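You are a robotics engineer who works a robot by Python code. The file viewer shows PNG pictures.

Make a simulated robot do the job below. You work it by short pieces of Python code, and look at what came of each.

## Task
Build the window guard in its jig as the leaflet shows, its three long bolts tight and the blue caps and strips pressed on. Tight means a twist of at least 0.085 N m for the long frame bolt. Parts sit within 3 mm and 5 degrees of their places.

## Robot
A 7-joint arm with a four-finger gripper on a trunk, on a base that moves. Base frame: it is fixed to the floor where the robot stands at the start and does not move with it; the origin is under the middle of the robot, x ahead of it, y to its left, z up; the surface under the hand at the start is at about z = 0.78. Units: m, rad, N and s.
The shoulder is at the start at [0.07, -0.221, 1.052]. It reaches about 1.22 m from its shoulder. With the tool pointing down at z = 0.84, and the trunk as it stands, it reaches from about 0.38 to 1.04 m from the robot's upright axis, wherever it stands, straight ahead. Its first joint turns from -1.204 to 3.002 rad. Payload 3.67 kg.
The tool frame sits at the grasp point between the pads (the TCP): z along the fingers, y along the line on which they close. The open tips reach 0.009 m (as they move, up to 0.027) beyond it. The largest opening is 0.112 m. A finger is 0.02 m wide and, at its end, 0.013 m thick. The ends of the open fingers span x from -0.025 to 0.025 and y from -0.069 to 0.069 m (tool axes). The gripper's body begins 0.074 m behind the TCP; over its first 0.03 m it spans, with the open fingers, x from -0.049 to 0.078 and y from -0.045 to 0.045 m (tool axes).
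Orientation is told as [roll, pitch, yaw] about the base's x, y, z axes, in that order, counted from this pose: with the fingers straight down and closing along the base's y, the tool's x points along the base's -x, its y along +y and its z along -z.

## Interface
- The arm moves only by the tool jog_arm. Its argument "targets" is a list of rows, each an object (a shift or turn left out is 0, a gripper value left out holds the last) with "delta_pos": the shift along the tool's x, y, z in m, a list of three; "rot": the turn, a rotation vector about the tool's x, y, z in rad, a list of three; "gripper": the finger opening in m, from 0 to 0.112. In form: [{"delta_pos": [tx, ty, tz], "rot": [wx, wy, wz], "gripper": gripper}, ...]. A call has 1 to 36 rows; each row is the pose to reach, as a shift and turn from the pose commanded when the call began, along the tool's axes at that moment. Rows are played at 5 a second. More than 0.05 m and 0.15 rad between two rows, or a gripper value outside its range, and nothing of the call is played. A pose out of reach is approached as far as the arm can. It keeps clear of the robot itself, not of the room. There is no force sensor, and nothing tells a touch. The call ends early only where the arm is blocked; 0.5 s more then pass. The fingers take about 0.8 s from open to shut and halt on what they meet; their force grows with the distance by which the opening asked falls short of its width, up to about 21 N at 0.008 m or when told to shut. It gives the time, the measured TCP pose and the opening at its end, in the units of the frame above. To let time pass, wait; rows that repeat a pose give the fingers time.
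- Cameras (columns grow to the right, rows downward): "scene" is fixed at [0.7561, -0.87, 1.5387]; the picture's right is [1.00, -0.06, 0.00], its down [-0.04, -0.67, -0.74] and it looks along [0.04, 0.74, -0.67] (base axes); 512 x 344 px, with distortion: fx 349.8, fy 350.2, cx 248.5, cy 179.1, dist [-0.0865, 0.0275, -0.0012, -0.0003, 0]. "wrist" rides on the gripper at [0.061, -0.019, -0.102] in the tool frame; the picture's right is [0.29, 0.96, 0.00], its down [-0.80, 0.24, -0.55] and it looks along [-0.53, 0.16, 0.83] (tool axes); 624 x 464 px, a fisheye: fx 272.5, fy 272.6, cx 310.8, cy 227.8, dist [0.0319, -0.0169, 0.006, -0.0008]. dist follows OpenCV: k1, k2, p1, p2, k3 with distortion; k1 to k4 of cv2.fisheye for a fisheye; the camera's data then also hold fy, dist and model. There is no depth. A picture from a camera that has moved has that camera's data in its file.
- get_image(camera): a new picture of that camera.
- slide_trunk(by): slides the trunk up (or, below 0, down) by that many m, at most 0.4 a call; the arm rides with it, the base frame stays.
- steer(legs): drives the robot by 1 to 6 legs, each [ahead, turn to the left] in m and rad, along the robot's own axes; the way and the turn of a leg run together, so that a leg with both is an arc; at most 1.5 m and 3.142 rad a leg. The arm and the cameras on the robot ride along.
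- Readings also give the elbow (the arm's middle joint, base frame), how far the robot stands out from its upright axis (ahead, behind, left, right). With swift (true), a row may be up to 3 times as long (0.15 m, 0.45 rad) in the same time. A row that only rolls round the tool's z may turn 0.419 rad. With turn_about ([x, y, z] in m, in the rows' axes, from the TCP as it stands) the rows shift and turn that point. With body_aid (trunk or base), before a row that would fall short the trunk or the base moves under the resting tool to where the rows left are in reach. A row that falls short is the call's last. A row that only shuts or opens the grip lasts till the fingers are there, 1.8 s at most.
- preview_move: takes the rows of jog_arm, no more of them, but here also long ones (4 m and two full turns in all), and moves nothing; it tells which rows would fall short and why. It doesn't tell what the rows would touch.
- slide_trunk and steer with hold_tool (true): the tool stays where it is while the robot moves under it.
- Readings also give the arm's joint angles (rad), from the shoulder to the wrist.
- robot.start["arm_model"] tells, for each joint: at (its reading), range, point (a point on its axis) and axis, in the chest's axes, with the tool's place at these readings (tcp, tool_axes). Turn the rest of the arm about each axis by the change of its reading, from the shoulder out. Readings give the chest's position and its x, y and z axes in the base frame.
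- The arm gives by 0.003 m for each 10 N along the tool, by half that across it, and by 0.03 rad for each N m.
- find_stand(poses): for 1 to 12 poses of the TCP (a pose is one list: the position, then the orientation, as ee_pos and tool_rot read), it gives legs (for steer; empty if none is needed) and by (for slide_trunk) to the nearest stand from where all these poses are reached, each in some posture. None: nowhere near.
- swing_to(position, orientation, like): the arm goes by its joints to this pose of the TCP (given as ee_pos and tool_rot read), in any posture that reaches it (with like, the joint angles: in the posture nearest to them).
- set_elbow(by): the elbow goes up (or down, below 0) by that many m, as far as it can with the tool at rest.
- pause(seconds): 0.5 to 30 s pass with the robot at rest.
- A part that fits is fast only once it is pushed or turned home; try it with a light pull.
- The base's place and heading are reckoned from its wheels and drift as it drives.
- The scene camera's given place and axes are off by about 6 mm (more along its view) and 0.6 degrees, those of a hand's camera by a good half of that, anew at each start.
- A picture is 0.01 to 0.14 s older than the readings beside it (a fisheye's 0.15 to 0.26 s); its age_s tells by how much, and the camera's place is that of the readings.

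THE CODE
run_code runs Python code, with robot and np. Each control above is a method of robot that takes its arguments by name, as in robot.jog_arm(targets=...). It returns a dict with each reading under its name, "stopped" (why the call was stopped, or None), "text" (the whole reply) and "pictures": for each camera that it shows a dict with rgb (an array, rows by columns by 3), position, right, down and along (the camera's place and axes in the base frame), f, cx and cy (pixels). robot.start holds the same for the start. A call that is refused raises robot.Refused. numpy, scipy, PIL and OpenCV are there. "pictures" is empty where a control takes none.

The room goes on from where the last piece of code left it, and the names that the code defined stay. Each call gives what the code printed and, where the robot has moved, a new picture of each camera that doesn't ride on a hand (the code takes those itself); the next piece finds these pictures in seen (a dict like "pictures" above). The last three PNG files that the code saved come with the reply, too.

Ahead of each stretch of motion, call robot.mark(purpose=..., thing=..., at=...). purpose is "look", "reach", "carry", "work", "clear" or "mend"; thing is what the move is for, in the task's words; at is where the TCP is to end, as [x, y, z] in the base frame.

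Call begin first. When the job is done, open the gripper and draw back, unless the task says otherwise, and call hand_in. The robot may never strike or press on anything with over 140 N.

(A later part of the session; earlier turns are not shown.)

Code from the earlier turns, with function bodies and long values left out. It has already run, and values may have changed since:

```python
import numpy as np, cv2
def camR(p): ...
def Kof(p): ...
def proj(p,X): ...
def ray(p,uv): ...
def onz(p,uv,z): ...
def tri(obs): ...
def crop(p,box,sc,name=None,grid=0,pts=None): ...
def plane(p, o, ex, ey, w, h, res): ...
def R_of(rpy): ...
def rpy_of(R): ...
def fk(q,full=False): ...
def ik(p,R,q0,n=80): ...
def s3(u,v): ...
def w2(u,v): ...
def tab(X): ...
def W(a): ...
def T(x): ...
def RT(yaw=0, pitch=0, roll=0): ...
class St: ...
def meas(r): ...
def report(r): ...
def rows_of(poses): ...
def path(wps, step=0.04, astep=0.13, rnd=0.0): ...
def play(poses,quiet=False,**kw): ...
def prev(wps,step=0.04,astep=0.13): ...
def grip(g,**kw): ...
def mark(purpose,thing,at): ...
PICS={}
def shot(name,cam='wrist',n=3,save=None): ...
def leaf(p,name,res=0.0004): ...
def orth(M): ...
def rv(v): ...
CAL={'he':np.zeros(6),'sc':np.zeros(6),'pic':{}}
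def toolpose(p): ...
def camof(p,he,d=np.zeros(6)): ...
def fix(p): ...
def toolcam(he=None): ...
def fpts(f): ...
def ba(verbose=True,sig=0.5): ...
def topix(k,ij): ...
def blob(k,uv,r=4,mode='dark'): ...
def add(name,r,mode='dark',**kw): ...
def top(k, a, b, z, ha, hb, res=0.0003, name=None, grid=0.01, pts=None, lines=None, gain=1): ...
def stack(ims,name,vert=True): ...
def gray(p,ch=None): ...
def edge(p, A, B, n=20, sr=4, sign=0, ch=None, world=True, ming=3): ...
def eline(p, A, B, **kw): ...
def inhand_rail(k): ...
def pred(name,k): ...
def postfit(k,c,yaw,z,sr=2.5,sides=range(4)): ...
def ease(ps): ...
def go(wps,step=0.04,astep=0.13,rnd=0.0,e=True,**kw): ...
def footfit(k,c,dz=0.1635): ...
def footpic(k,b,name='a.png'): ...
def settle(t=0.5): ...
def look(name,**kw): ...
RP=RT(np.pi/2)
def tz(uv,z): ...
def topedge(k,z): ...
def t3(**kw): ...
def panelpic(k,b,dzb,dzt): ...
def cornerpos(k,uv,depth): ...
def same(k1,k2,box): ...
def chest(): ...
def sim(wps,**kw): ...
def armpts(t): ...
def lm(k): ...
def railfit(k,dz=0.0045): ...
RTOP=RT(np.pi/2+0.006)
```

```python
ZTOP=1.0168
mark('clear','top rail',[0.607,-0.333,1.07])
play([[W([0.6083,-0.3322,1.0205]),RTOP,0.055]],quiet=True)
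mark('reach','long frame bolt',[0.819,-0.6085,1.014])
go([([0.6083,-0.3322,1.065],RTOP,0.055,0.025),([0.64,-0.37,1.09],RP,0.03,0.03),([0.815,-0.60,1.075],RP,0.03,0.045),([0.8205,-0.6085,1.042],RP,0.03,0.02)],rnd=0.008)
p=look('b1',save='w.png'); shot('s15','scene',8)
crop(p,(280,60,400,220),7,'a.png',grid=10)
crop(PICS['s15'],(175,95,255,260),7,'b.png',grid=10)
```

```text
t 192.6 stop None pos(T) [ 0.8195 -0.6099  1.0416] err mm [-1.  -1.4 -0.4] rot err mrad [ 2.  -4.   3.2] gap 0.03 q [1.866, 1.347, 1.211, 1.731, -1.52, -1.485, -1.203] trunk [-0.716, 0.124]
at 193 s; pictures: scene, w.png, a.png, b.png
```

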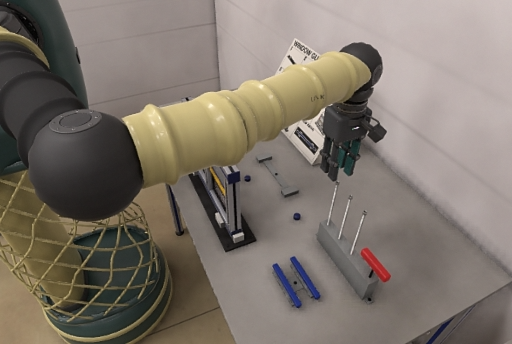

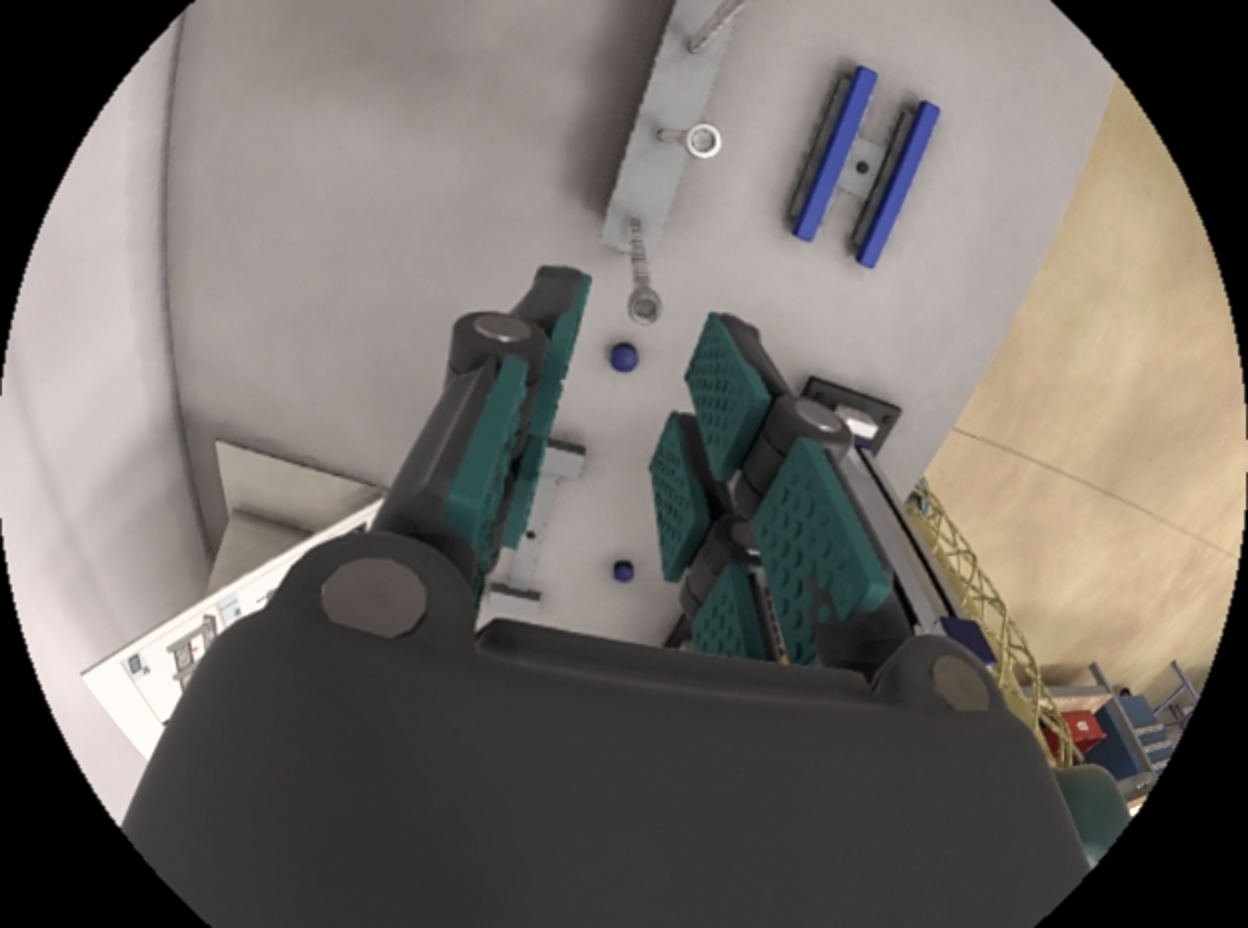

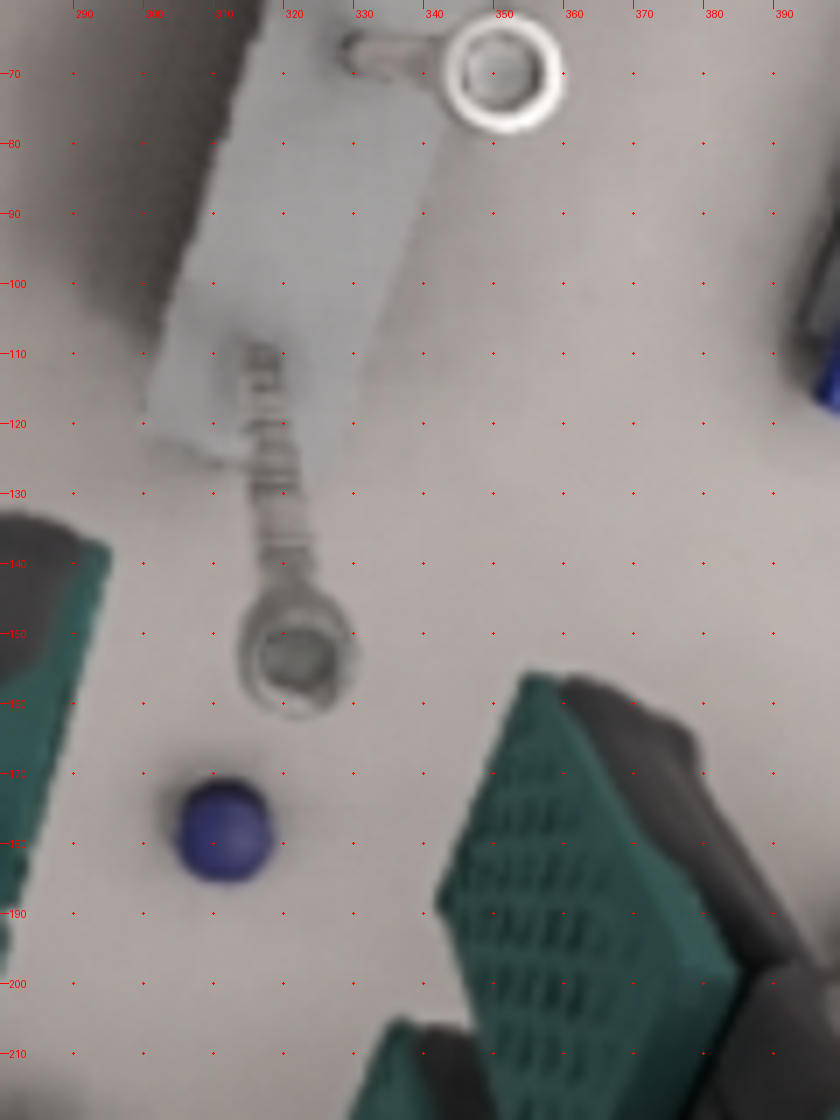

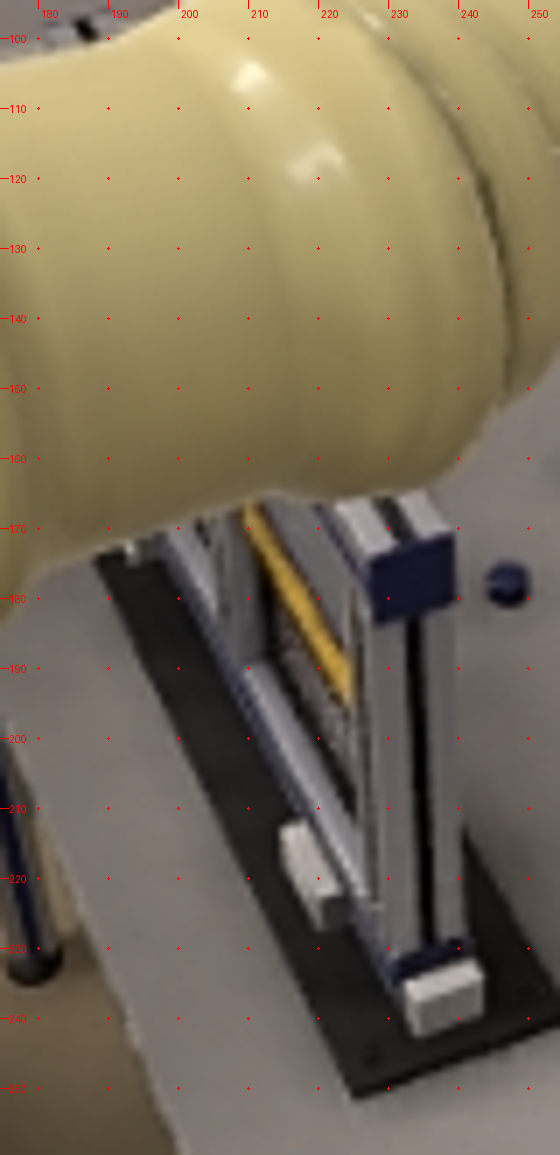

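```python
p=PICS['b1']
for z in (0.998,0.995,0.992):
    print(z,T(onz(p,[(321.9,154),(351.5,69.8)],z)).ravel())
print(T(onz(p,[(316.8,110.5),(330.5,67.3),(347,24)],0.8435)))
print('b2',t3(r1=(1,231),s1=(350.2,196.3),b1=(351.5,69.8)))
print('b1',t3(n4=(24,301.8),s1=(337.2,181.9),b1=(321.9,154)))
stack([crop(PICS['s1'],(325,170,375,225),12,grid=10),crop(PICS['n4'],(10,285,40,315),22,grid=10)],'a.png',False)
top('b1',0.70,-0.70,0.80,0.045,0.08,res=0.00015,name='b.png')
```

```text
0.998 [ 0.8182 -0.6249  0.998   0.8178 -0.6739  0.998 ]
0.995 [ 0.8178 -0.624   0.995   0.8174 -0.674   0.995 ]
0.992 [ 0.8174 -0.6231  0.992   0.817  -0.6741  0.992 ]
[[ 0.8179 -0.6246  0.8435]
 [ 0.8182 -0.674   0.8435]
 [ 0.8165 -0.7244  0.8435]]
b2 (array([ 0.8183, -0.6748,  0.9949]), [array([-0.6, -0.6]), array([-0.2, -0. ]), array([-1.1, -2. ])])
b1 (array([ 0.8192, -0.6224,  0.9907]), [array([-0.9,  1. ]), array([-0.9,  0.8]), array([-3.4, -0.4])])
at 193 s; pictures: a.png, b.png
```

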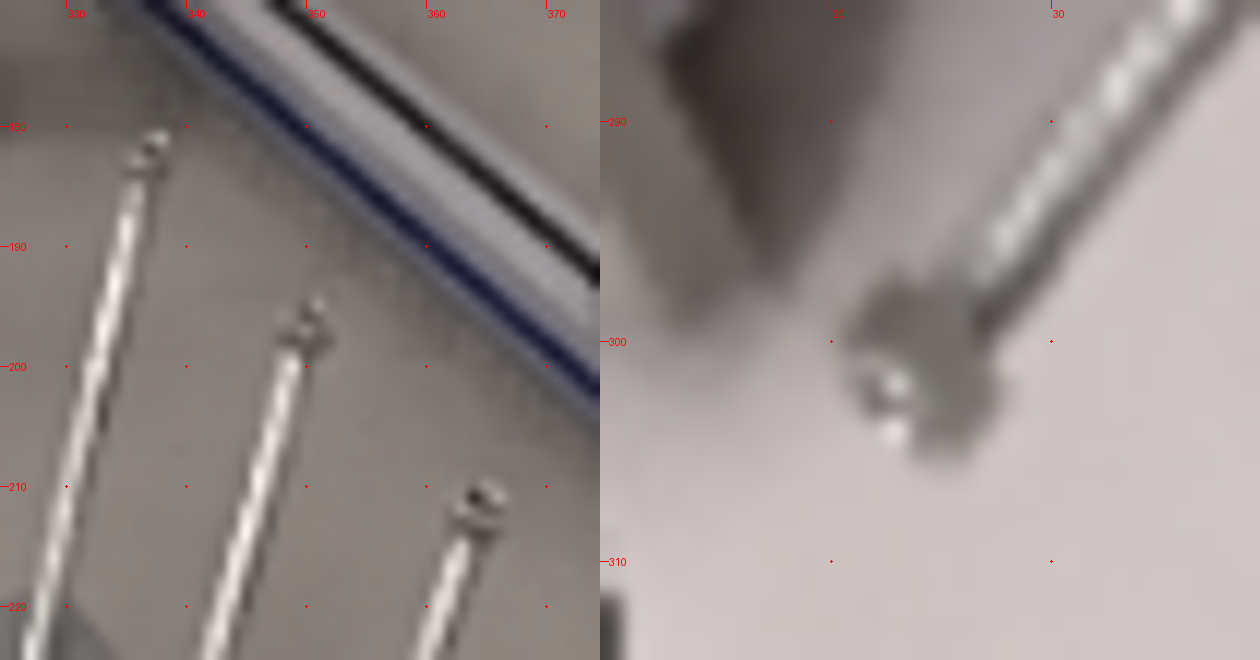

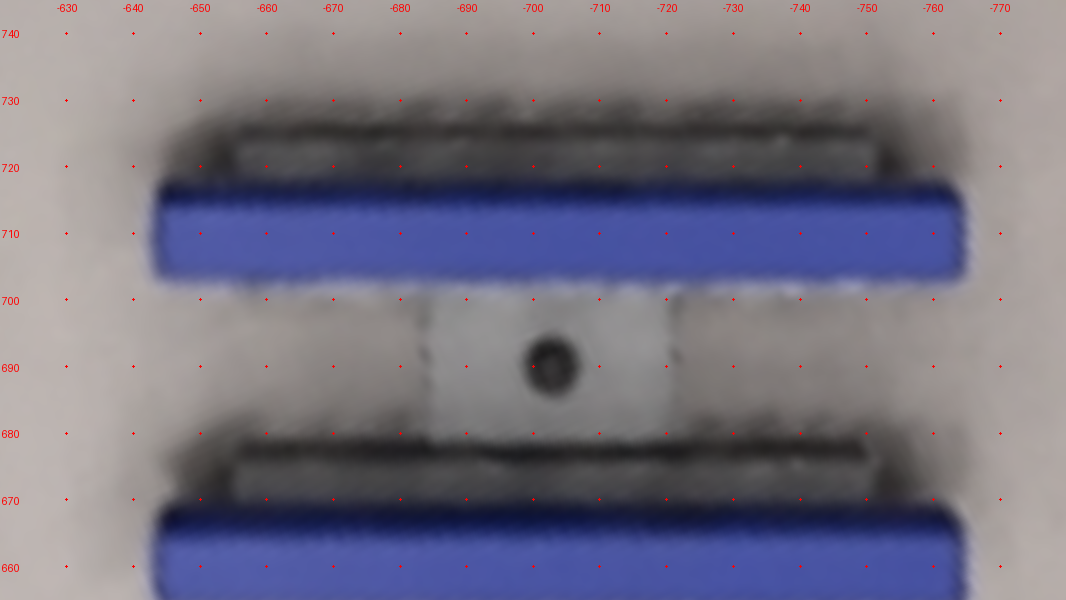

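```python
tc=toolcam()
def onx(uv,x):
    r=ray(tc,uv)[0]; return (tc['position']+r*(x-tc['position'][0])/r[0])*1000
print('tip 30mm',onx((294.5,138.5),0.025),onx((353,156),0.025),'tip 5mm',onx((318.7,144),0.025))
go([([0.8192,-0.6085,1.0135],RP,0.024,0.015)])
p=look('b2')
grip(0.0)
p=look('b3',save='w.png')
stack([crop(PICS['b2'],(285,100,375,220),7,grid=10),crop(p,(285,100,375,220),7,grid=10)],'a.png',False)
```

```text
tip 30mm [ 25.     -15.5152  24.1676] [25.     13.8874 23.3604] tip 5mm [25.     -3.4737 26.3923]
t 194.2 stop None pos(T) [ 0.8167 -0.6086  1.0148] err mm [-2.5 -0.1  1.3] rot err mrad [ 3.  -5.   3.2] gap 0.024 q [1.843, 1.349, 1.185, 1.735, -1.532, -1.438, -1.201] trunk [-0.716, 0.124]
t 195.3 stop None pos(T) [ 0.8165 -0.6081  1.015 ] err mm [-2.7  0.4  1.5] rot err mrad [ 5.  -5.   3.2] gap 0.0101 q [1.843, 1.349, 1.185, 1.737, -1.531, -1.438, -1.201] trunk [-0.716, 0.124]
at 196 s; pictures: scene, w.png, a.png
```

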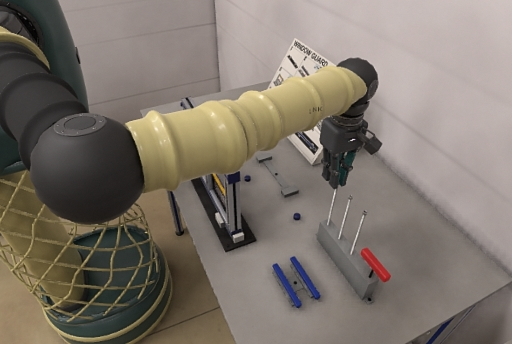

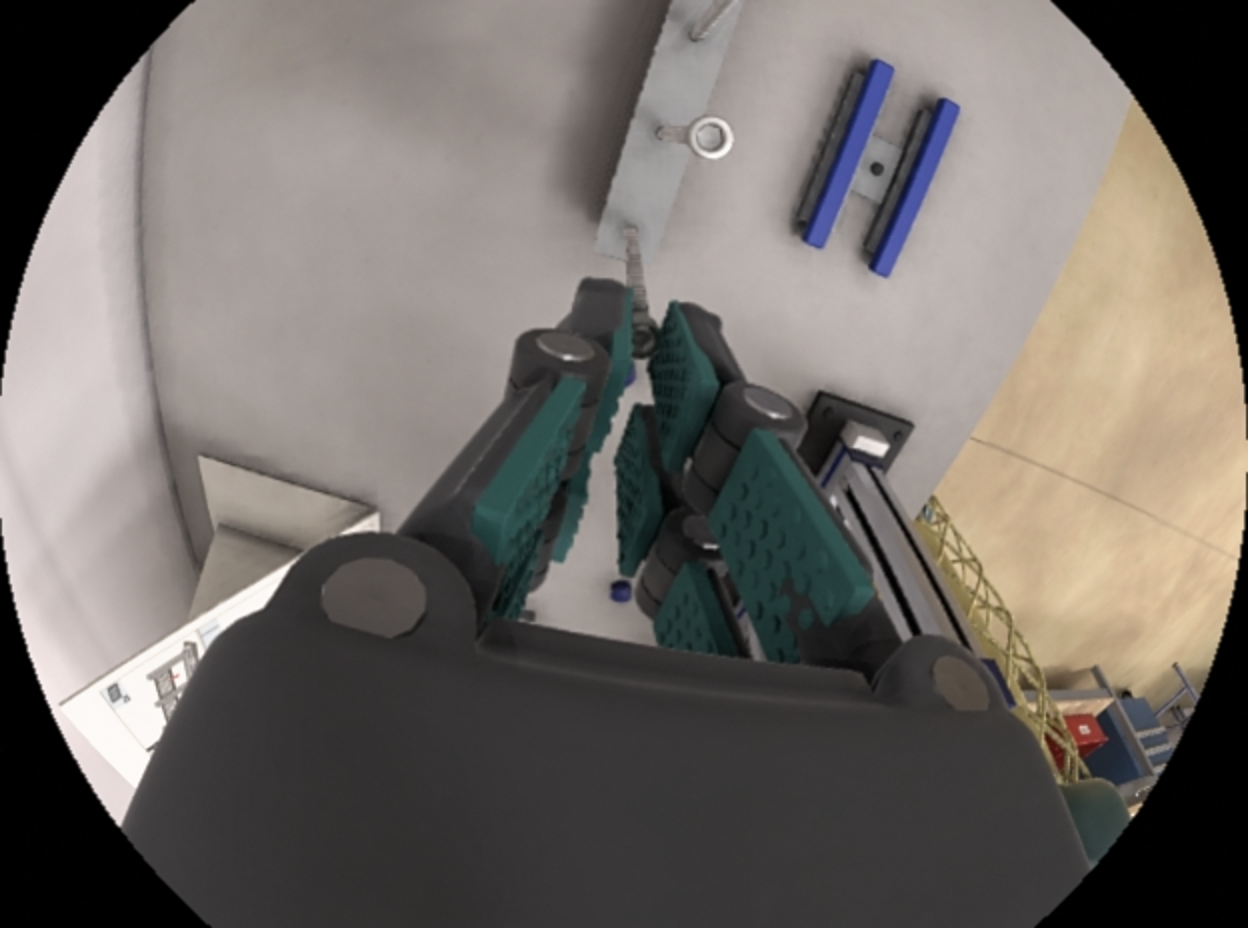

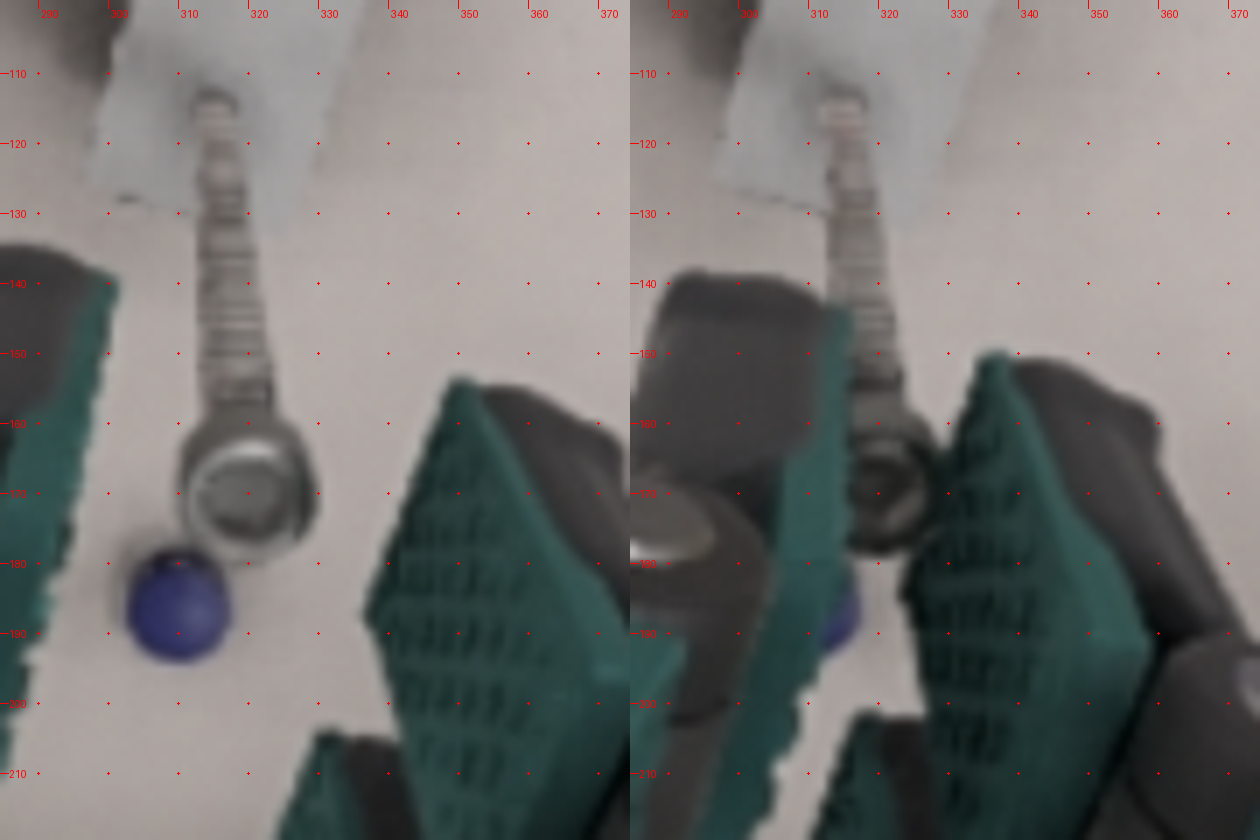

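```python
prev([([0.819,-0.6085,1.12],RP),([0.6075,-0.147,1.28],RP),([0.6075,-0.147,1.05],RP),([0.6075,-0.317,1.28],RP),([0.6075,-0.487,1.28],RP),([0.6075,-0.487,1.05],RP)])
mark('carry','long frame bolt',[0.606,-0.147,1.047])
go([([0.8195,-0.6085,1.10],RP,None,0.017),([0.815,-0.585,1.22],RP),([0.76,-0.46,1.29],RP),([0.61,-0.155,1.29],RP),([0.6075,-0.1465,1.265],RP,None,0.015)],rnd=0.01)
p=look('b4',save='w.png'); shot('s16','scene',8)
crop(p,(285,70,365,180),10,'a.png',grid=10)
```

```text
every row is in reach
t 201.6 stop None pos(T) [ 0.6066 -0.1458  1.2665] err mm [-0.9  0.7  1.5] rot err mrad [1.  0.  1.2] gap 0.0101 q [2.201, 0.86, 1.438, 2.337, -1.037, -1.545, -0.131] trunk [-0.716, 0.124]
at 202 s; pictures: scene, w.png, a.png
```

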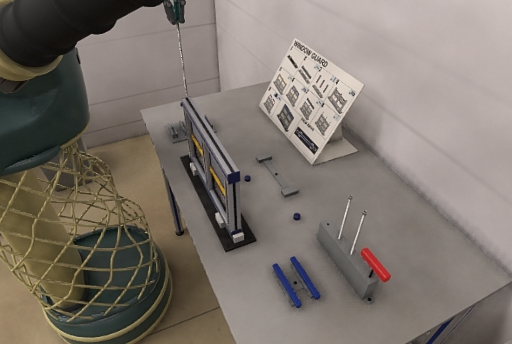

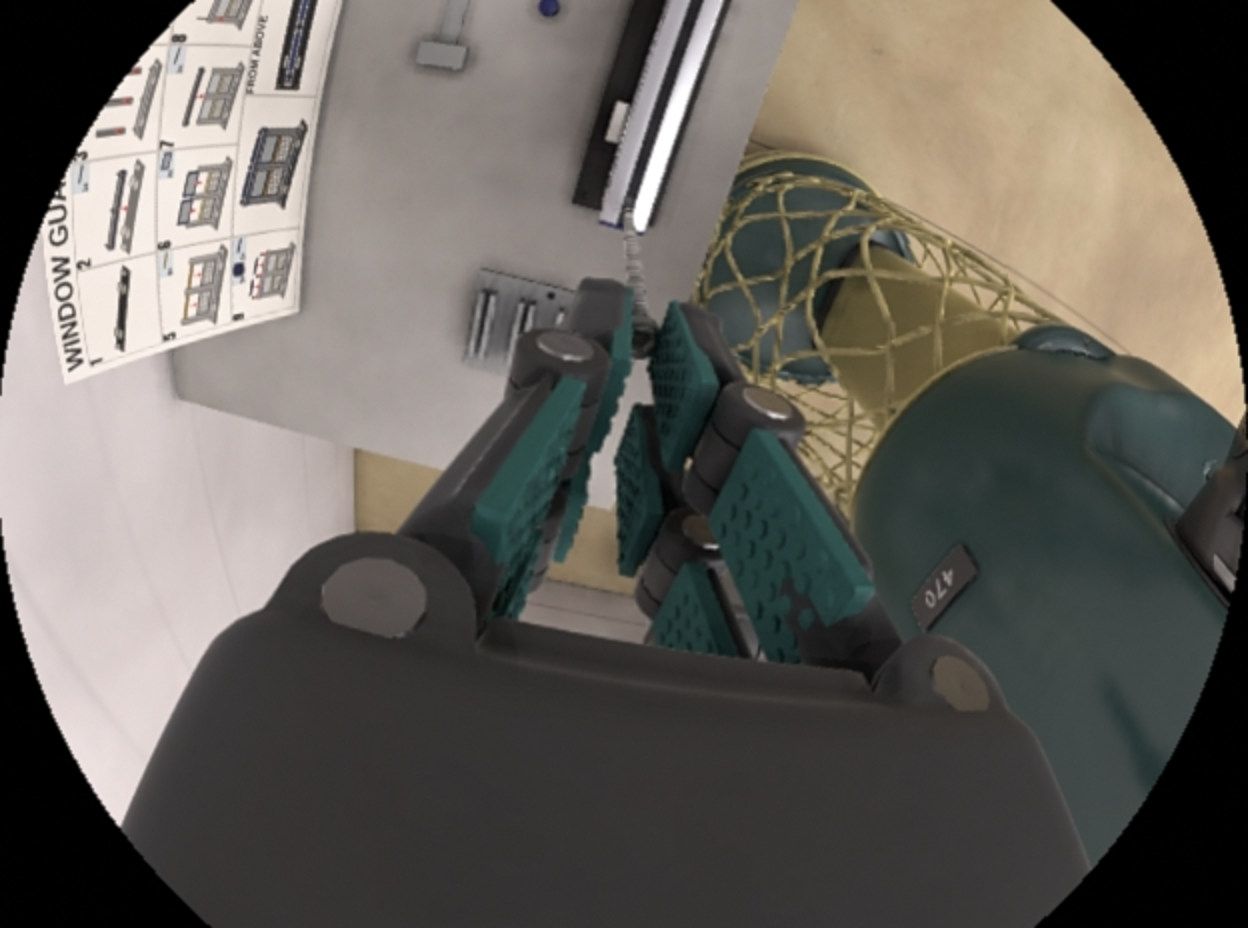

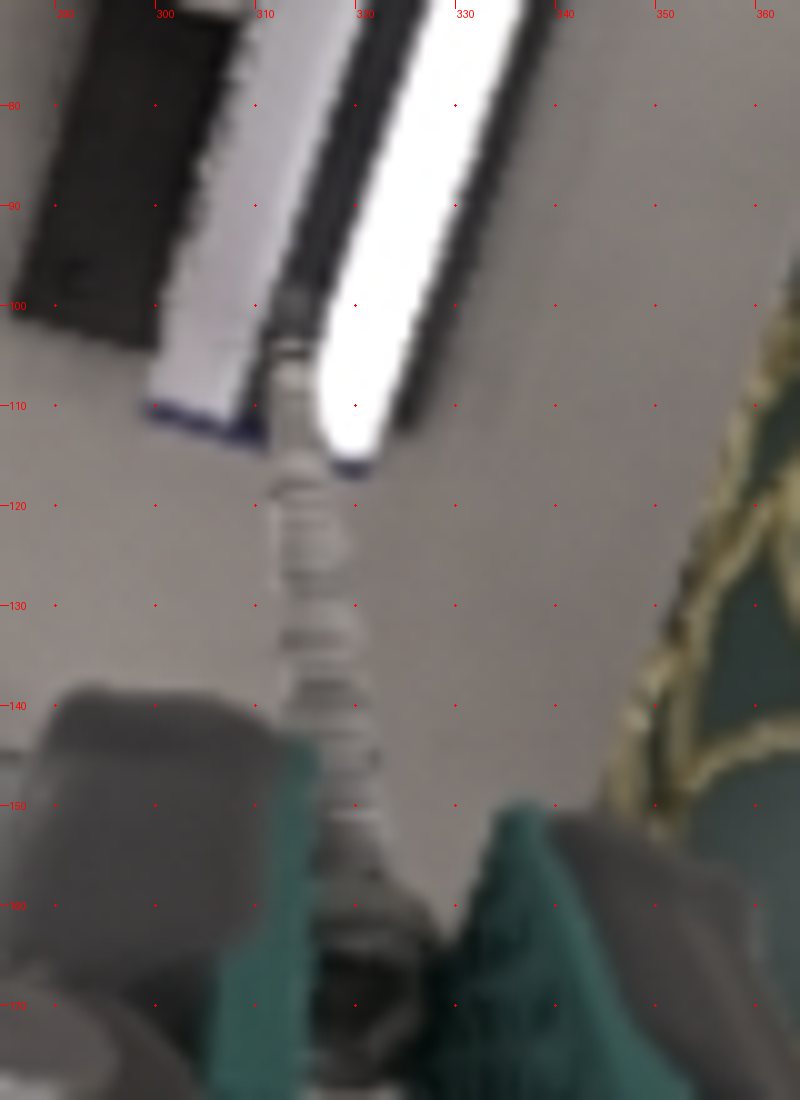

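```python
tp=T(toolpose(PICS['b4'])[0]); print(tp)
L=[W([0.606,-0.163,z]) for z in (ZTOP,1.03,1.04,tp[2]-0.026)]
im=crop(PICS['s16'],(165,5,205,115),10,grid=10,pts=L); im2=crop(PICS['s16'],(175,85,200,112),30,grid=5,pts=L)
p=look('b4',n=12)
im3=crop(p,(303,92,325,118),30,grid=5)
stack([im,im2,im3],'a.png',False)
for z in (1.03,1.036,1.04): print(z,T(onz(p,(313.6,105),z)))
print(T(onz(p,(314,100.5),ZTOP)))
print([eline('b4',[a,-0.25,ZTOP],[a,-0.175,ZTOP],sr=2) for a in (0.6025,0.61)],eline('b4',[0.596,-0.1455,ZTOP],[0.618,-0.1455,ZTOP],sr=2,n=8))
```

```text
[ 0.607  -0.1457  1.2661]
1.03 [ 0.6071 -0.1604  1.03  ]
1.036 [ 0.6074 -0.1612  1.036 ]
1.04 [ 0.6077 -0.1618  1.04  ]
[ 0.6076 -0.1644  1.0168]
[array([ 603.28, -212.5 ,   -6.95,    0.04,   20.  ]), array([ 610.59, -212.5 ,    0.21,    0.03,   20.  ])] [ 607.   -145.05  260.93    0.48    4.  ]
at 203 s; pictures: scene, a.png
```

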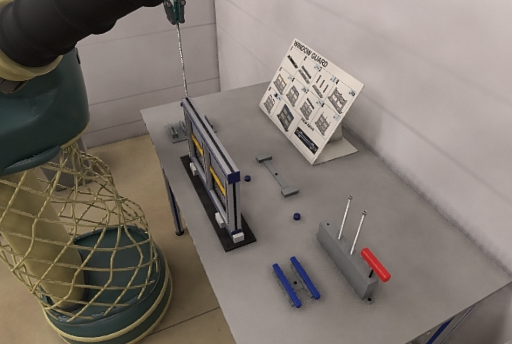

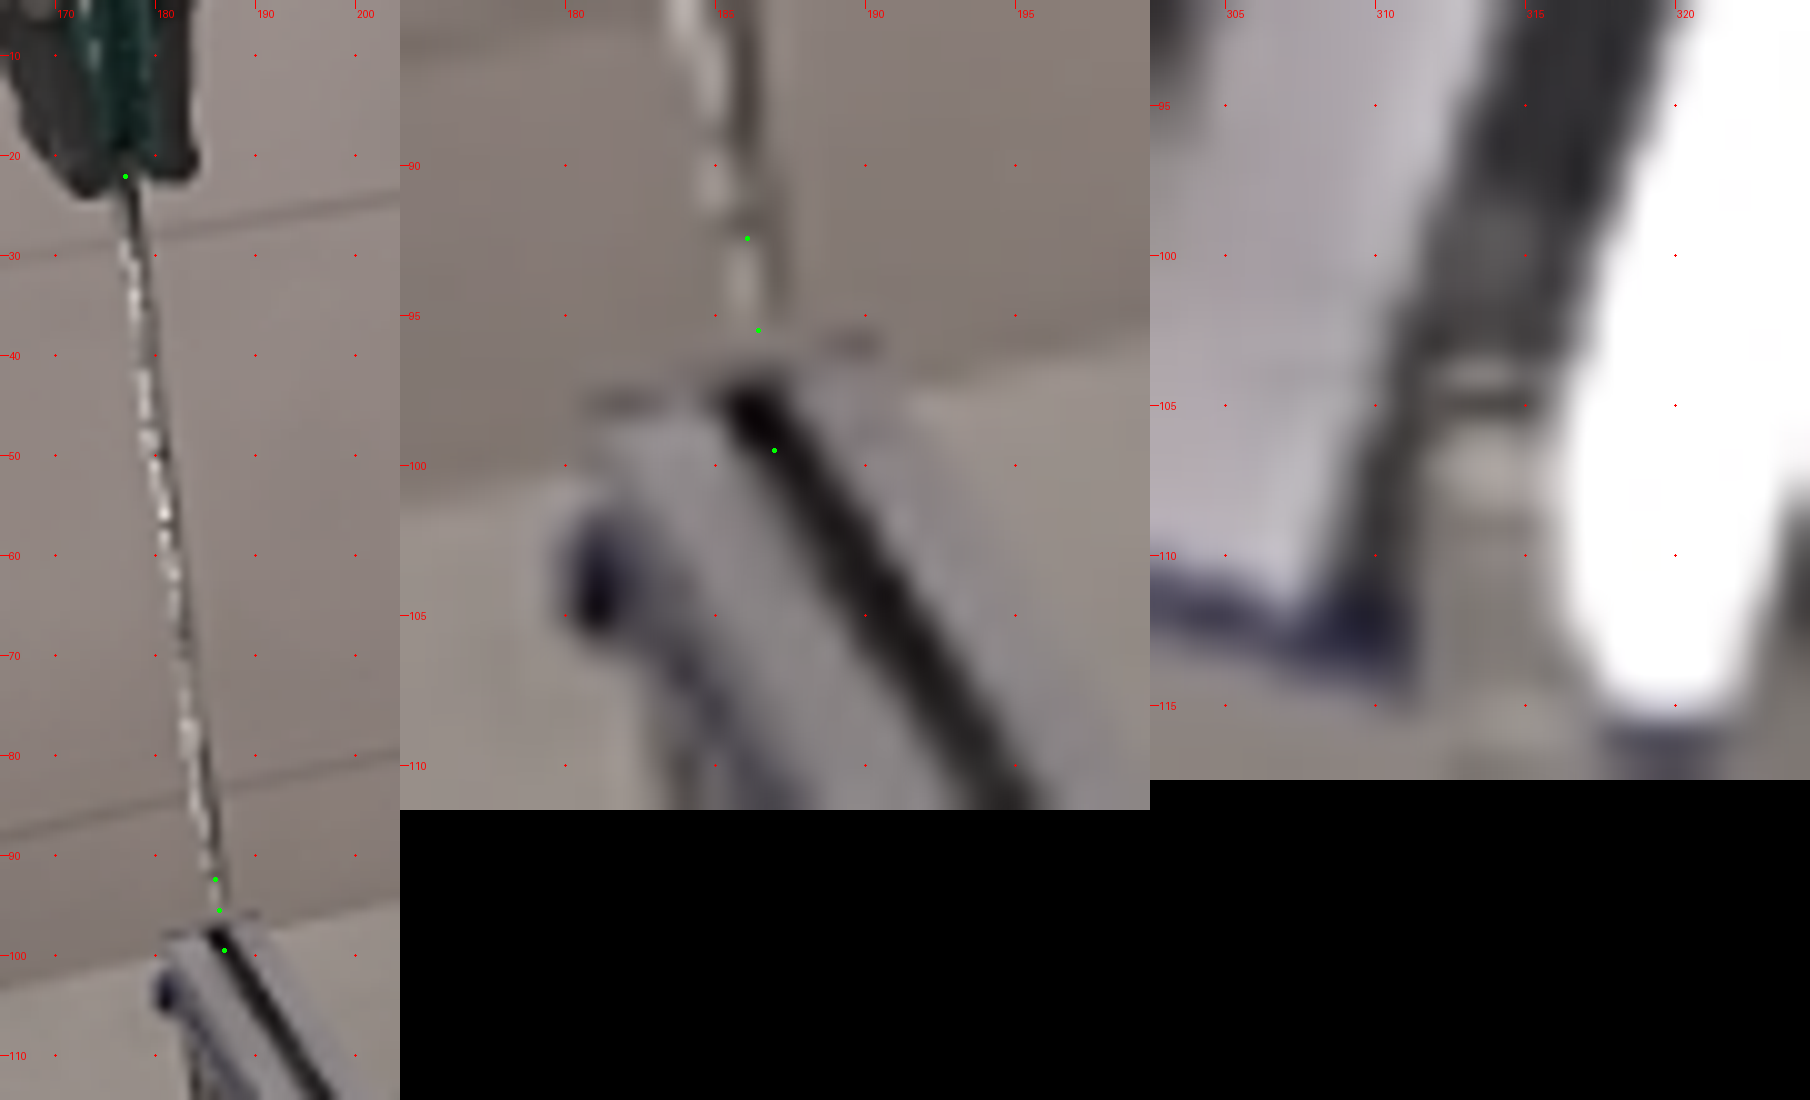

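```python
go([([0.6075,-0.1493,1.2545],RP,None,0.006)])
def tipview(k,b,name='a.png',dep=0.235):
    p=PICS[k]; z=T(toolpose(p)[0])[2]-dep
    stack([top(k,0.607,b,ZTOP,0.018,0.025,res=0.00007,grid=0.005),crop(p,(303,92,325,118),20,grid=5)],name,False)
    print('tip z',z,'tip',T(onz(p,TIP,z)),[eline(k,[a,b-0.07,ZTOP],[a,b-0.012,ZTOP],sr=2) for a in (0.603,0.6105)])
TIP=(313.6,105)
p=look('b5',n=10); tipview('b5',-0.163)
```

```text
t 203.4 stop None pos(T) [ 0.6055 -0.1489  1.2549] err mm [-2.   0.4  0.4] rot err mrad [3.  0.  1.2] gap 0.0101 q [2.192, 0.867, 1.424, 2.349, -1.054, -1.532, -0.131] trunk [-0.716, 0.124]
tip z 1.020974747224666 tip [ 0.6061 -0.1636  1.021 ] [array([ 602.77, -204.  ,   -6.04,    0.04,   20.  ]), array([ 609.94, -204.  ,   -1.62,    0.03,   20.  ])]
at 204 s; pictures: scene, a.png
```

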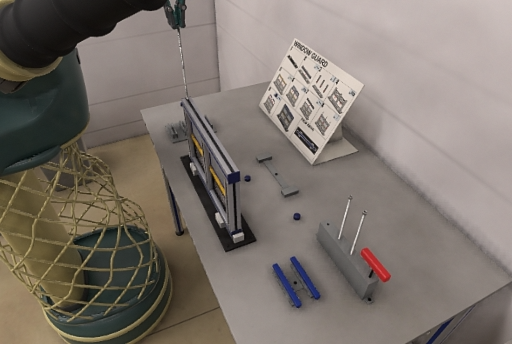

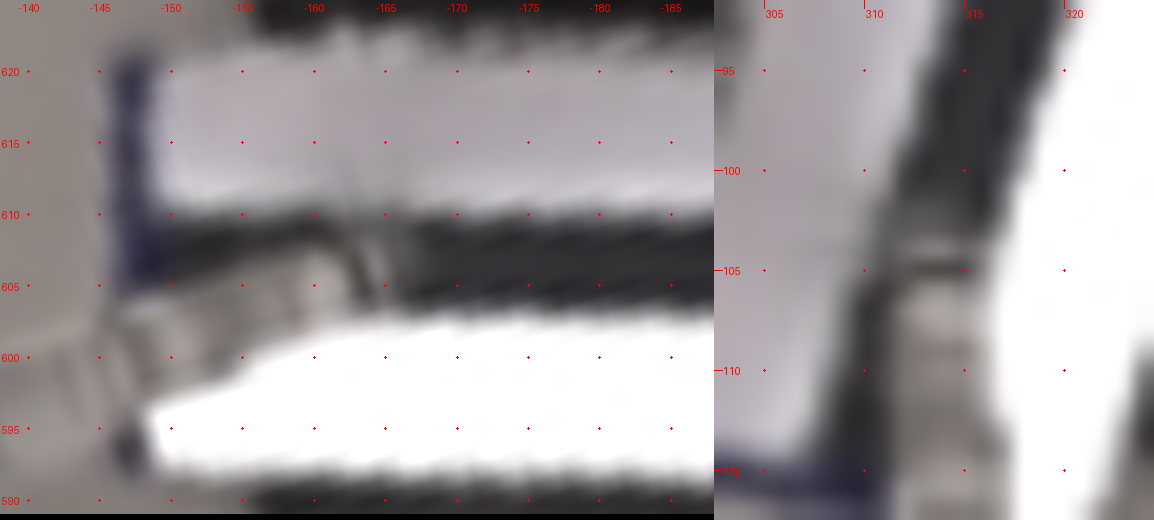

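```python
go([([0.6077,-0.1494,1.243],RP,None,0.004)])
p=look('b6',n=6); tipview('b6',-0.163); print(same('b5','b6',(312,145,340,180)))
```

```text
t 204.9 stop None pos(T) [ 0.6063 -0.1498  1.244 ] err mm [-1.4 -0.4  1. ] rot err mrad [1.  0.  1.2] gap 0.0101 q [2.183, 0.869, 1.41, 2.36, -1.075, -1.518, -0.127] trunk [-0.716, 0.124]
tip z 1.008831105775427 tip [ 0.6063 -0.164   1.0088] [array([ 602.35, -204.  ,   -7.3 ,    0.03,   20.  ]), array([ 609.58, -204.  ,    0.05,    0.02,   20.  ])]
(array([0, 0]), 1.0)
at 205 s; pictures: scene, a.png
```

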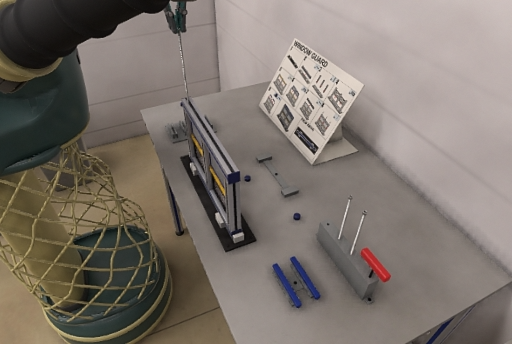

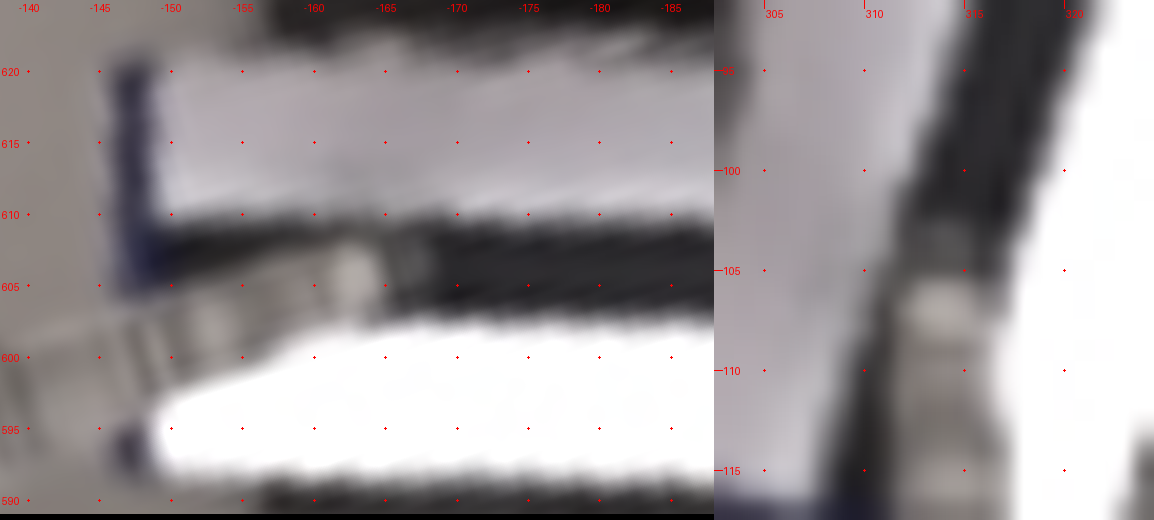

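```python
def zerr(): return T(meas(St.last)[0]-St.p)[2]
go([([0.6077,-0.149,1.228],RP,None,0.008),([0.6077,-0.1488,1.214],RP,None,0.005)])
if zerr()<0.003:
    go([([0.6078,-0.1474,1.062],RP,None,0.017),([0.6078,-0.1474,1.056],RP,None,0.006)])
    if zerr()<0.003:
        go([([0.6078,-0.1474,1.047],RP,None,0.003)])
p=look('b7',save='w.png'); shot('s17','scene',8); print(same('b5','b7',(312,145,340,180)))
crop(p,(285,120,365,200),10,'a.png',grid=10)
```

```text
t 206.9 stop None pos(T) [ 0.606  -0.1494  1.2132] err mm [-1.7 -0.6 -0.8] rot err mrad [ 1.  -2.   1.2] gap 0.0101 q [2.145, 0.871, 1.388, 2.388, -1.131, -1.489, -0.108] trunk [-0.716, 0.124]
t 209.5 stop None pos(T) [ 0.6064 -0.1472  1.0548] err mm [-1.4  0.2 -1.2] rot err mrad [3.  0.  1.2] gap 0.0101 q [1.929, 0.848, 1.211, 2.459, -1.489, -1.333, -0.012] trunk [-0.716, 0.124]
t 210.5 stop None pos(T) [ 0.6047 -0.1492  1.0461] err mm [-3.1 -1.8 -0.9] rot err mrad [ 1.  -2.   1.2] gap 0.0101 q [1.92, 0.845, 1.197, 2.461, -1.51, -1.325, -0.007] trunk [-0.716, 0.124]
(array([ 8, -5]), 0.33)
at 211 s; pictures: scene, w.png, a.png
```

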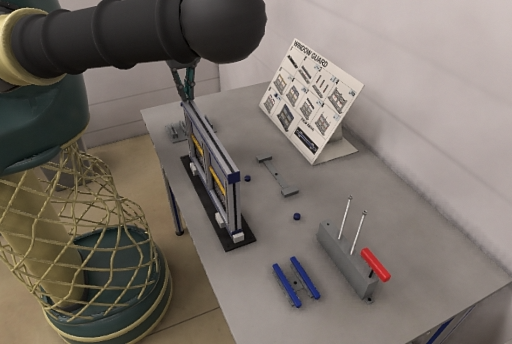

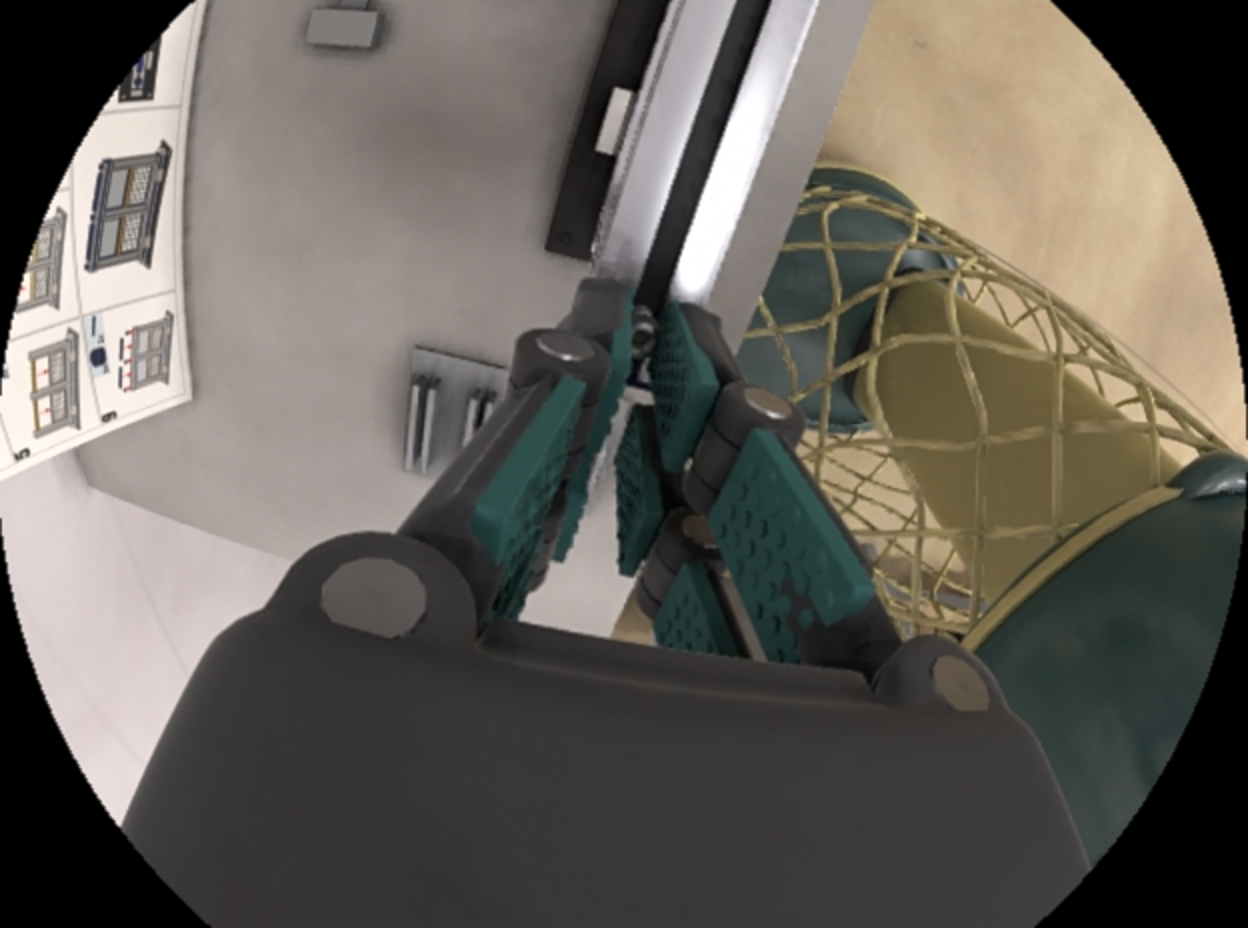

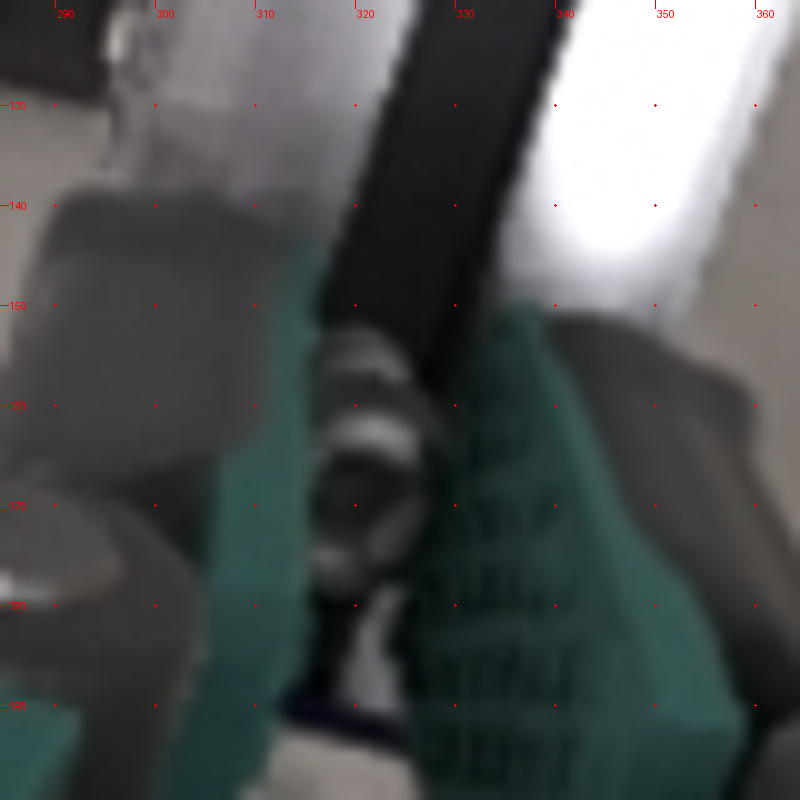

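```python
mark('clear','long frame bolt',[0.607,-0.148,1.09])
grip(0.026,quiet=True)
p=look('b8'); shot('s18','scene',8)
stack([crop(PICS['b7'],(295,135,345,195),12,grid=10),crop(p,(295,135,345,195),12,grid=10)],'b.png',False)
mark('reach','long frame bolt',[0.818,-0.6585,1.014])
go([([0.608,-0.1474,1.075],RP,0.026,0.02),([0.63,-0.19,1.095],RP,0.026,0.03),([0.81,-0.64,1.07],RP,0.026,0.045),([0.8197,-0.659,1.045],RP,0.026,0.03),([0.8197,-0.659,1.013],RP,0.024,0.015)],rnd=0.006)
p=look('c1'); tp=T(toolpose(p)[0])
crop(p,(285,40,385,220),6,'a.png',grid=10); print(tp)
```

```text
t 217.6 stop None pos(T) [ 0.8176 -0.658   1.0122] err mm [-2.1  1.  -0.8] rot err mrad [ 4.  -5.   1.2] gap 0.0234 q [1.913, 1.368, 1.1, 1.66, -1.515, -1.424, -1.302] trunk [-0.716, 0.124]
[ 0.8173 -0.6585  1.0137]
at 218 s; pictures: scene, b.png, a.png
```

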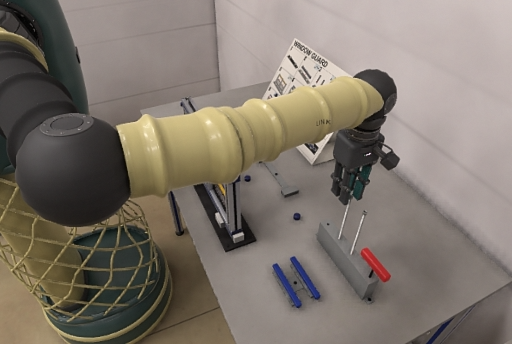

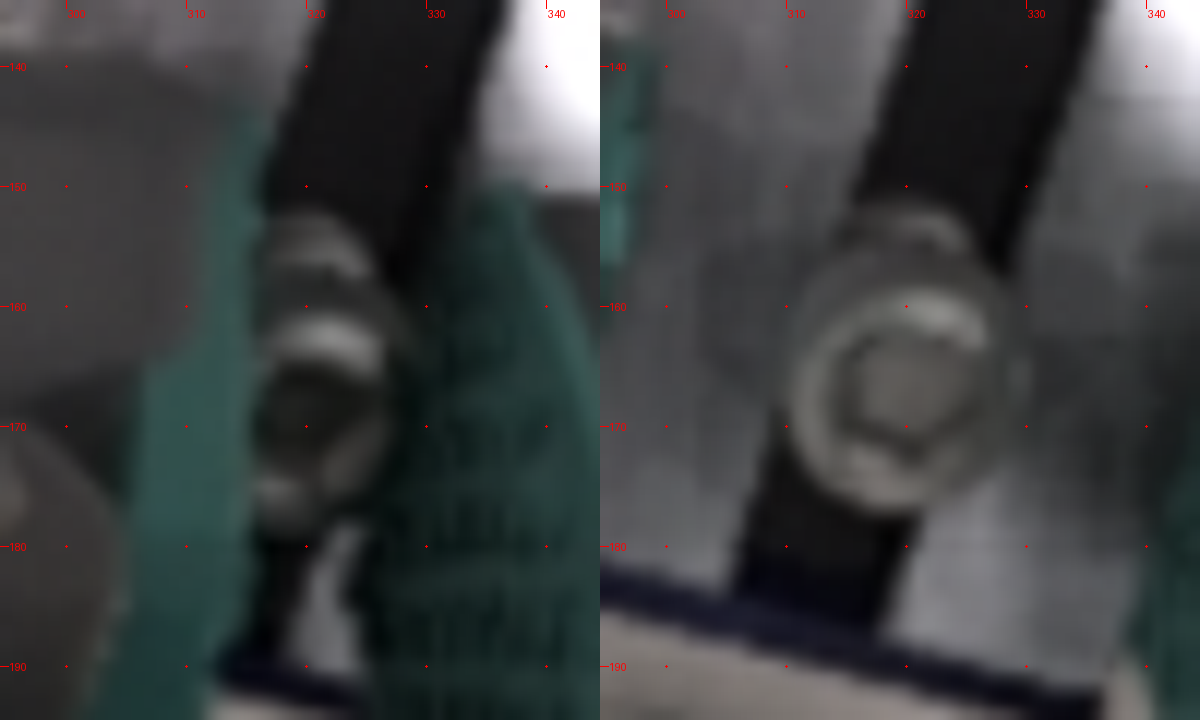

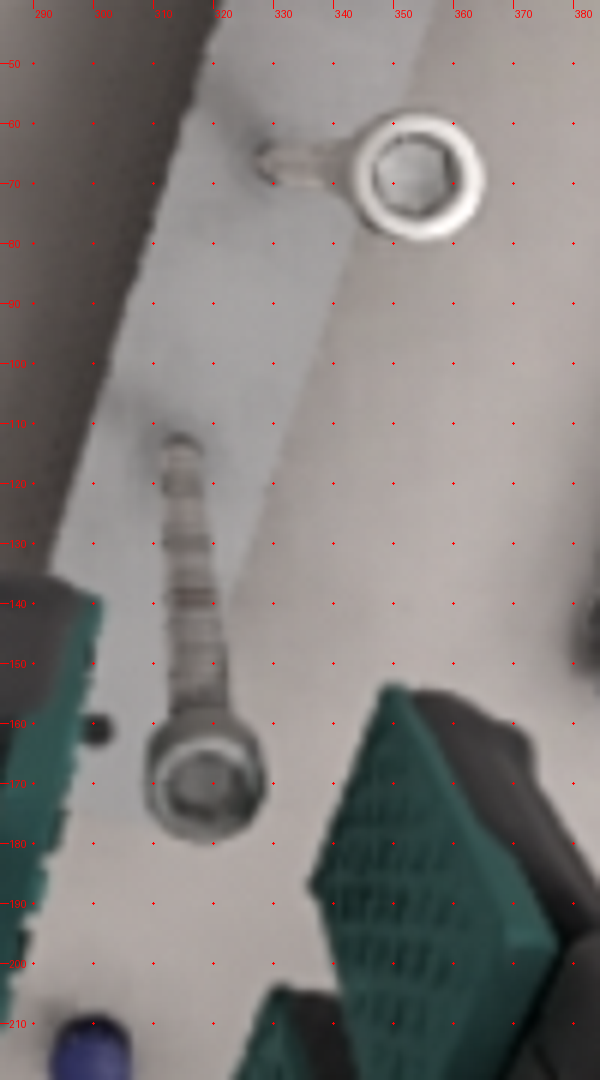

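```python
grip(0.0)
p=look('c2')
mark('carry','long frame bolt',[0.606,-0.3175,1.046])
go([([0.8199,-0.659,1.10],RP,None,0.017),([0.815,-0.64,1.22],RP),([0.76,-0.55,1.285],RP),([0.612,-0.325,1.28],RP),([0.6077,-0.3185,1.256],RP,None,0.012)],rnd=0.01)
p=look('c3',n=10); tipview('c3',-0.333,dep=0.234); shot('s19','scene',8)
crop(p,(285,70,365,180),8,'b.png',grid=10)
```

```text
t 218.7 stop None pos(T) [ 0.8176 -0.6584  1.0126] err mm [-2.1  0.6 -0.4] rot err mrad [-3.  -0.   3.2] gap 0.01 q [1.913, 1.367, 1.1, 1.66, -1.518, -1.429, -1.299] trunk [-0.716, 0.124]
t 224.4 stop None pos(T) [ 0.6062 -0.318   1.2581] err mm [-1.5  0.5  2.1] rot err mrad [-1.   4.   2.2] gap 0.01 q [2.288, 1.241, 1.323, 2.356, -1.1, -1.719, -0.452] trunk [-0.716, 0.124]
tip z 1.0239335345219263 tip [ 0.6049 -0.3333  1.0239] [array([ 602.68, -374.  ,   -6.44,    0.04,   20.  ]), array([ 609.92, -374.  ,   -0.31,    0.02,   20.  ])]
at 225 s; pictures: scene, a.png, b.png
```

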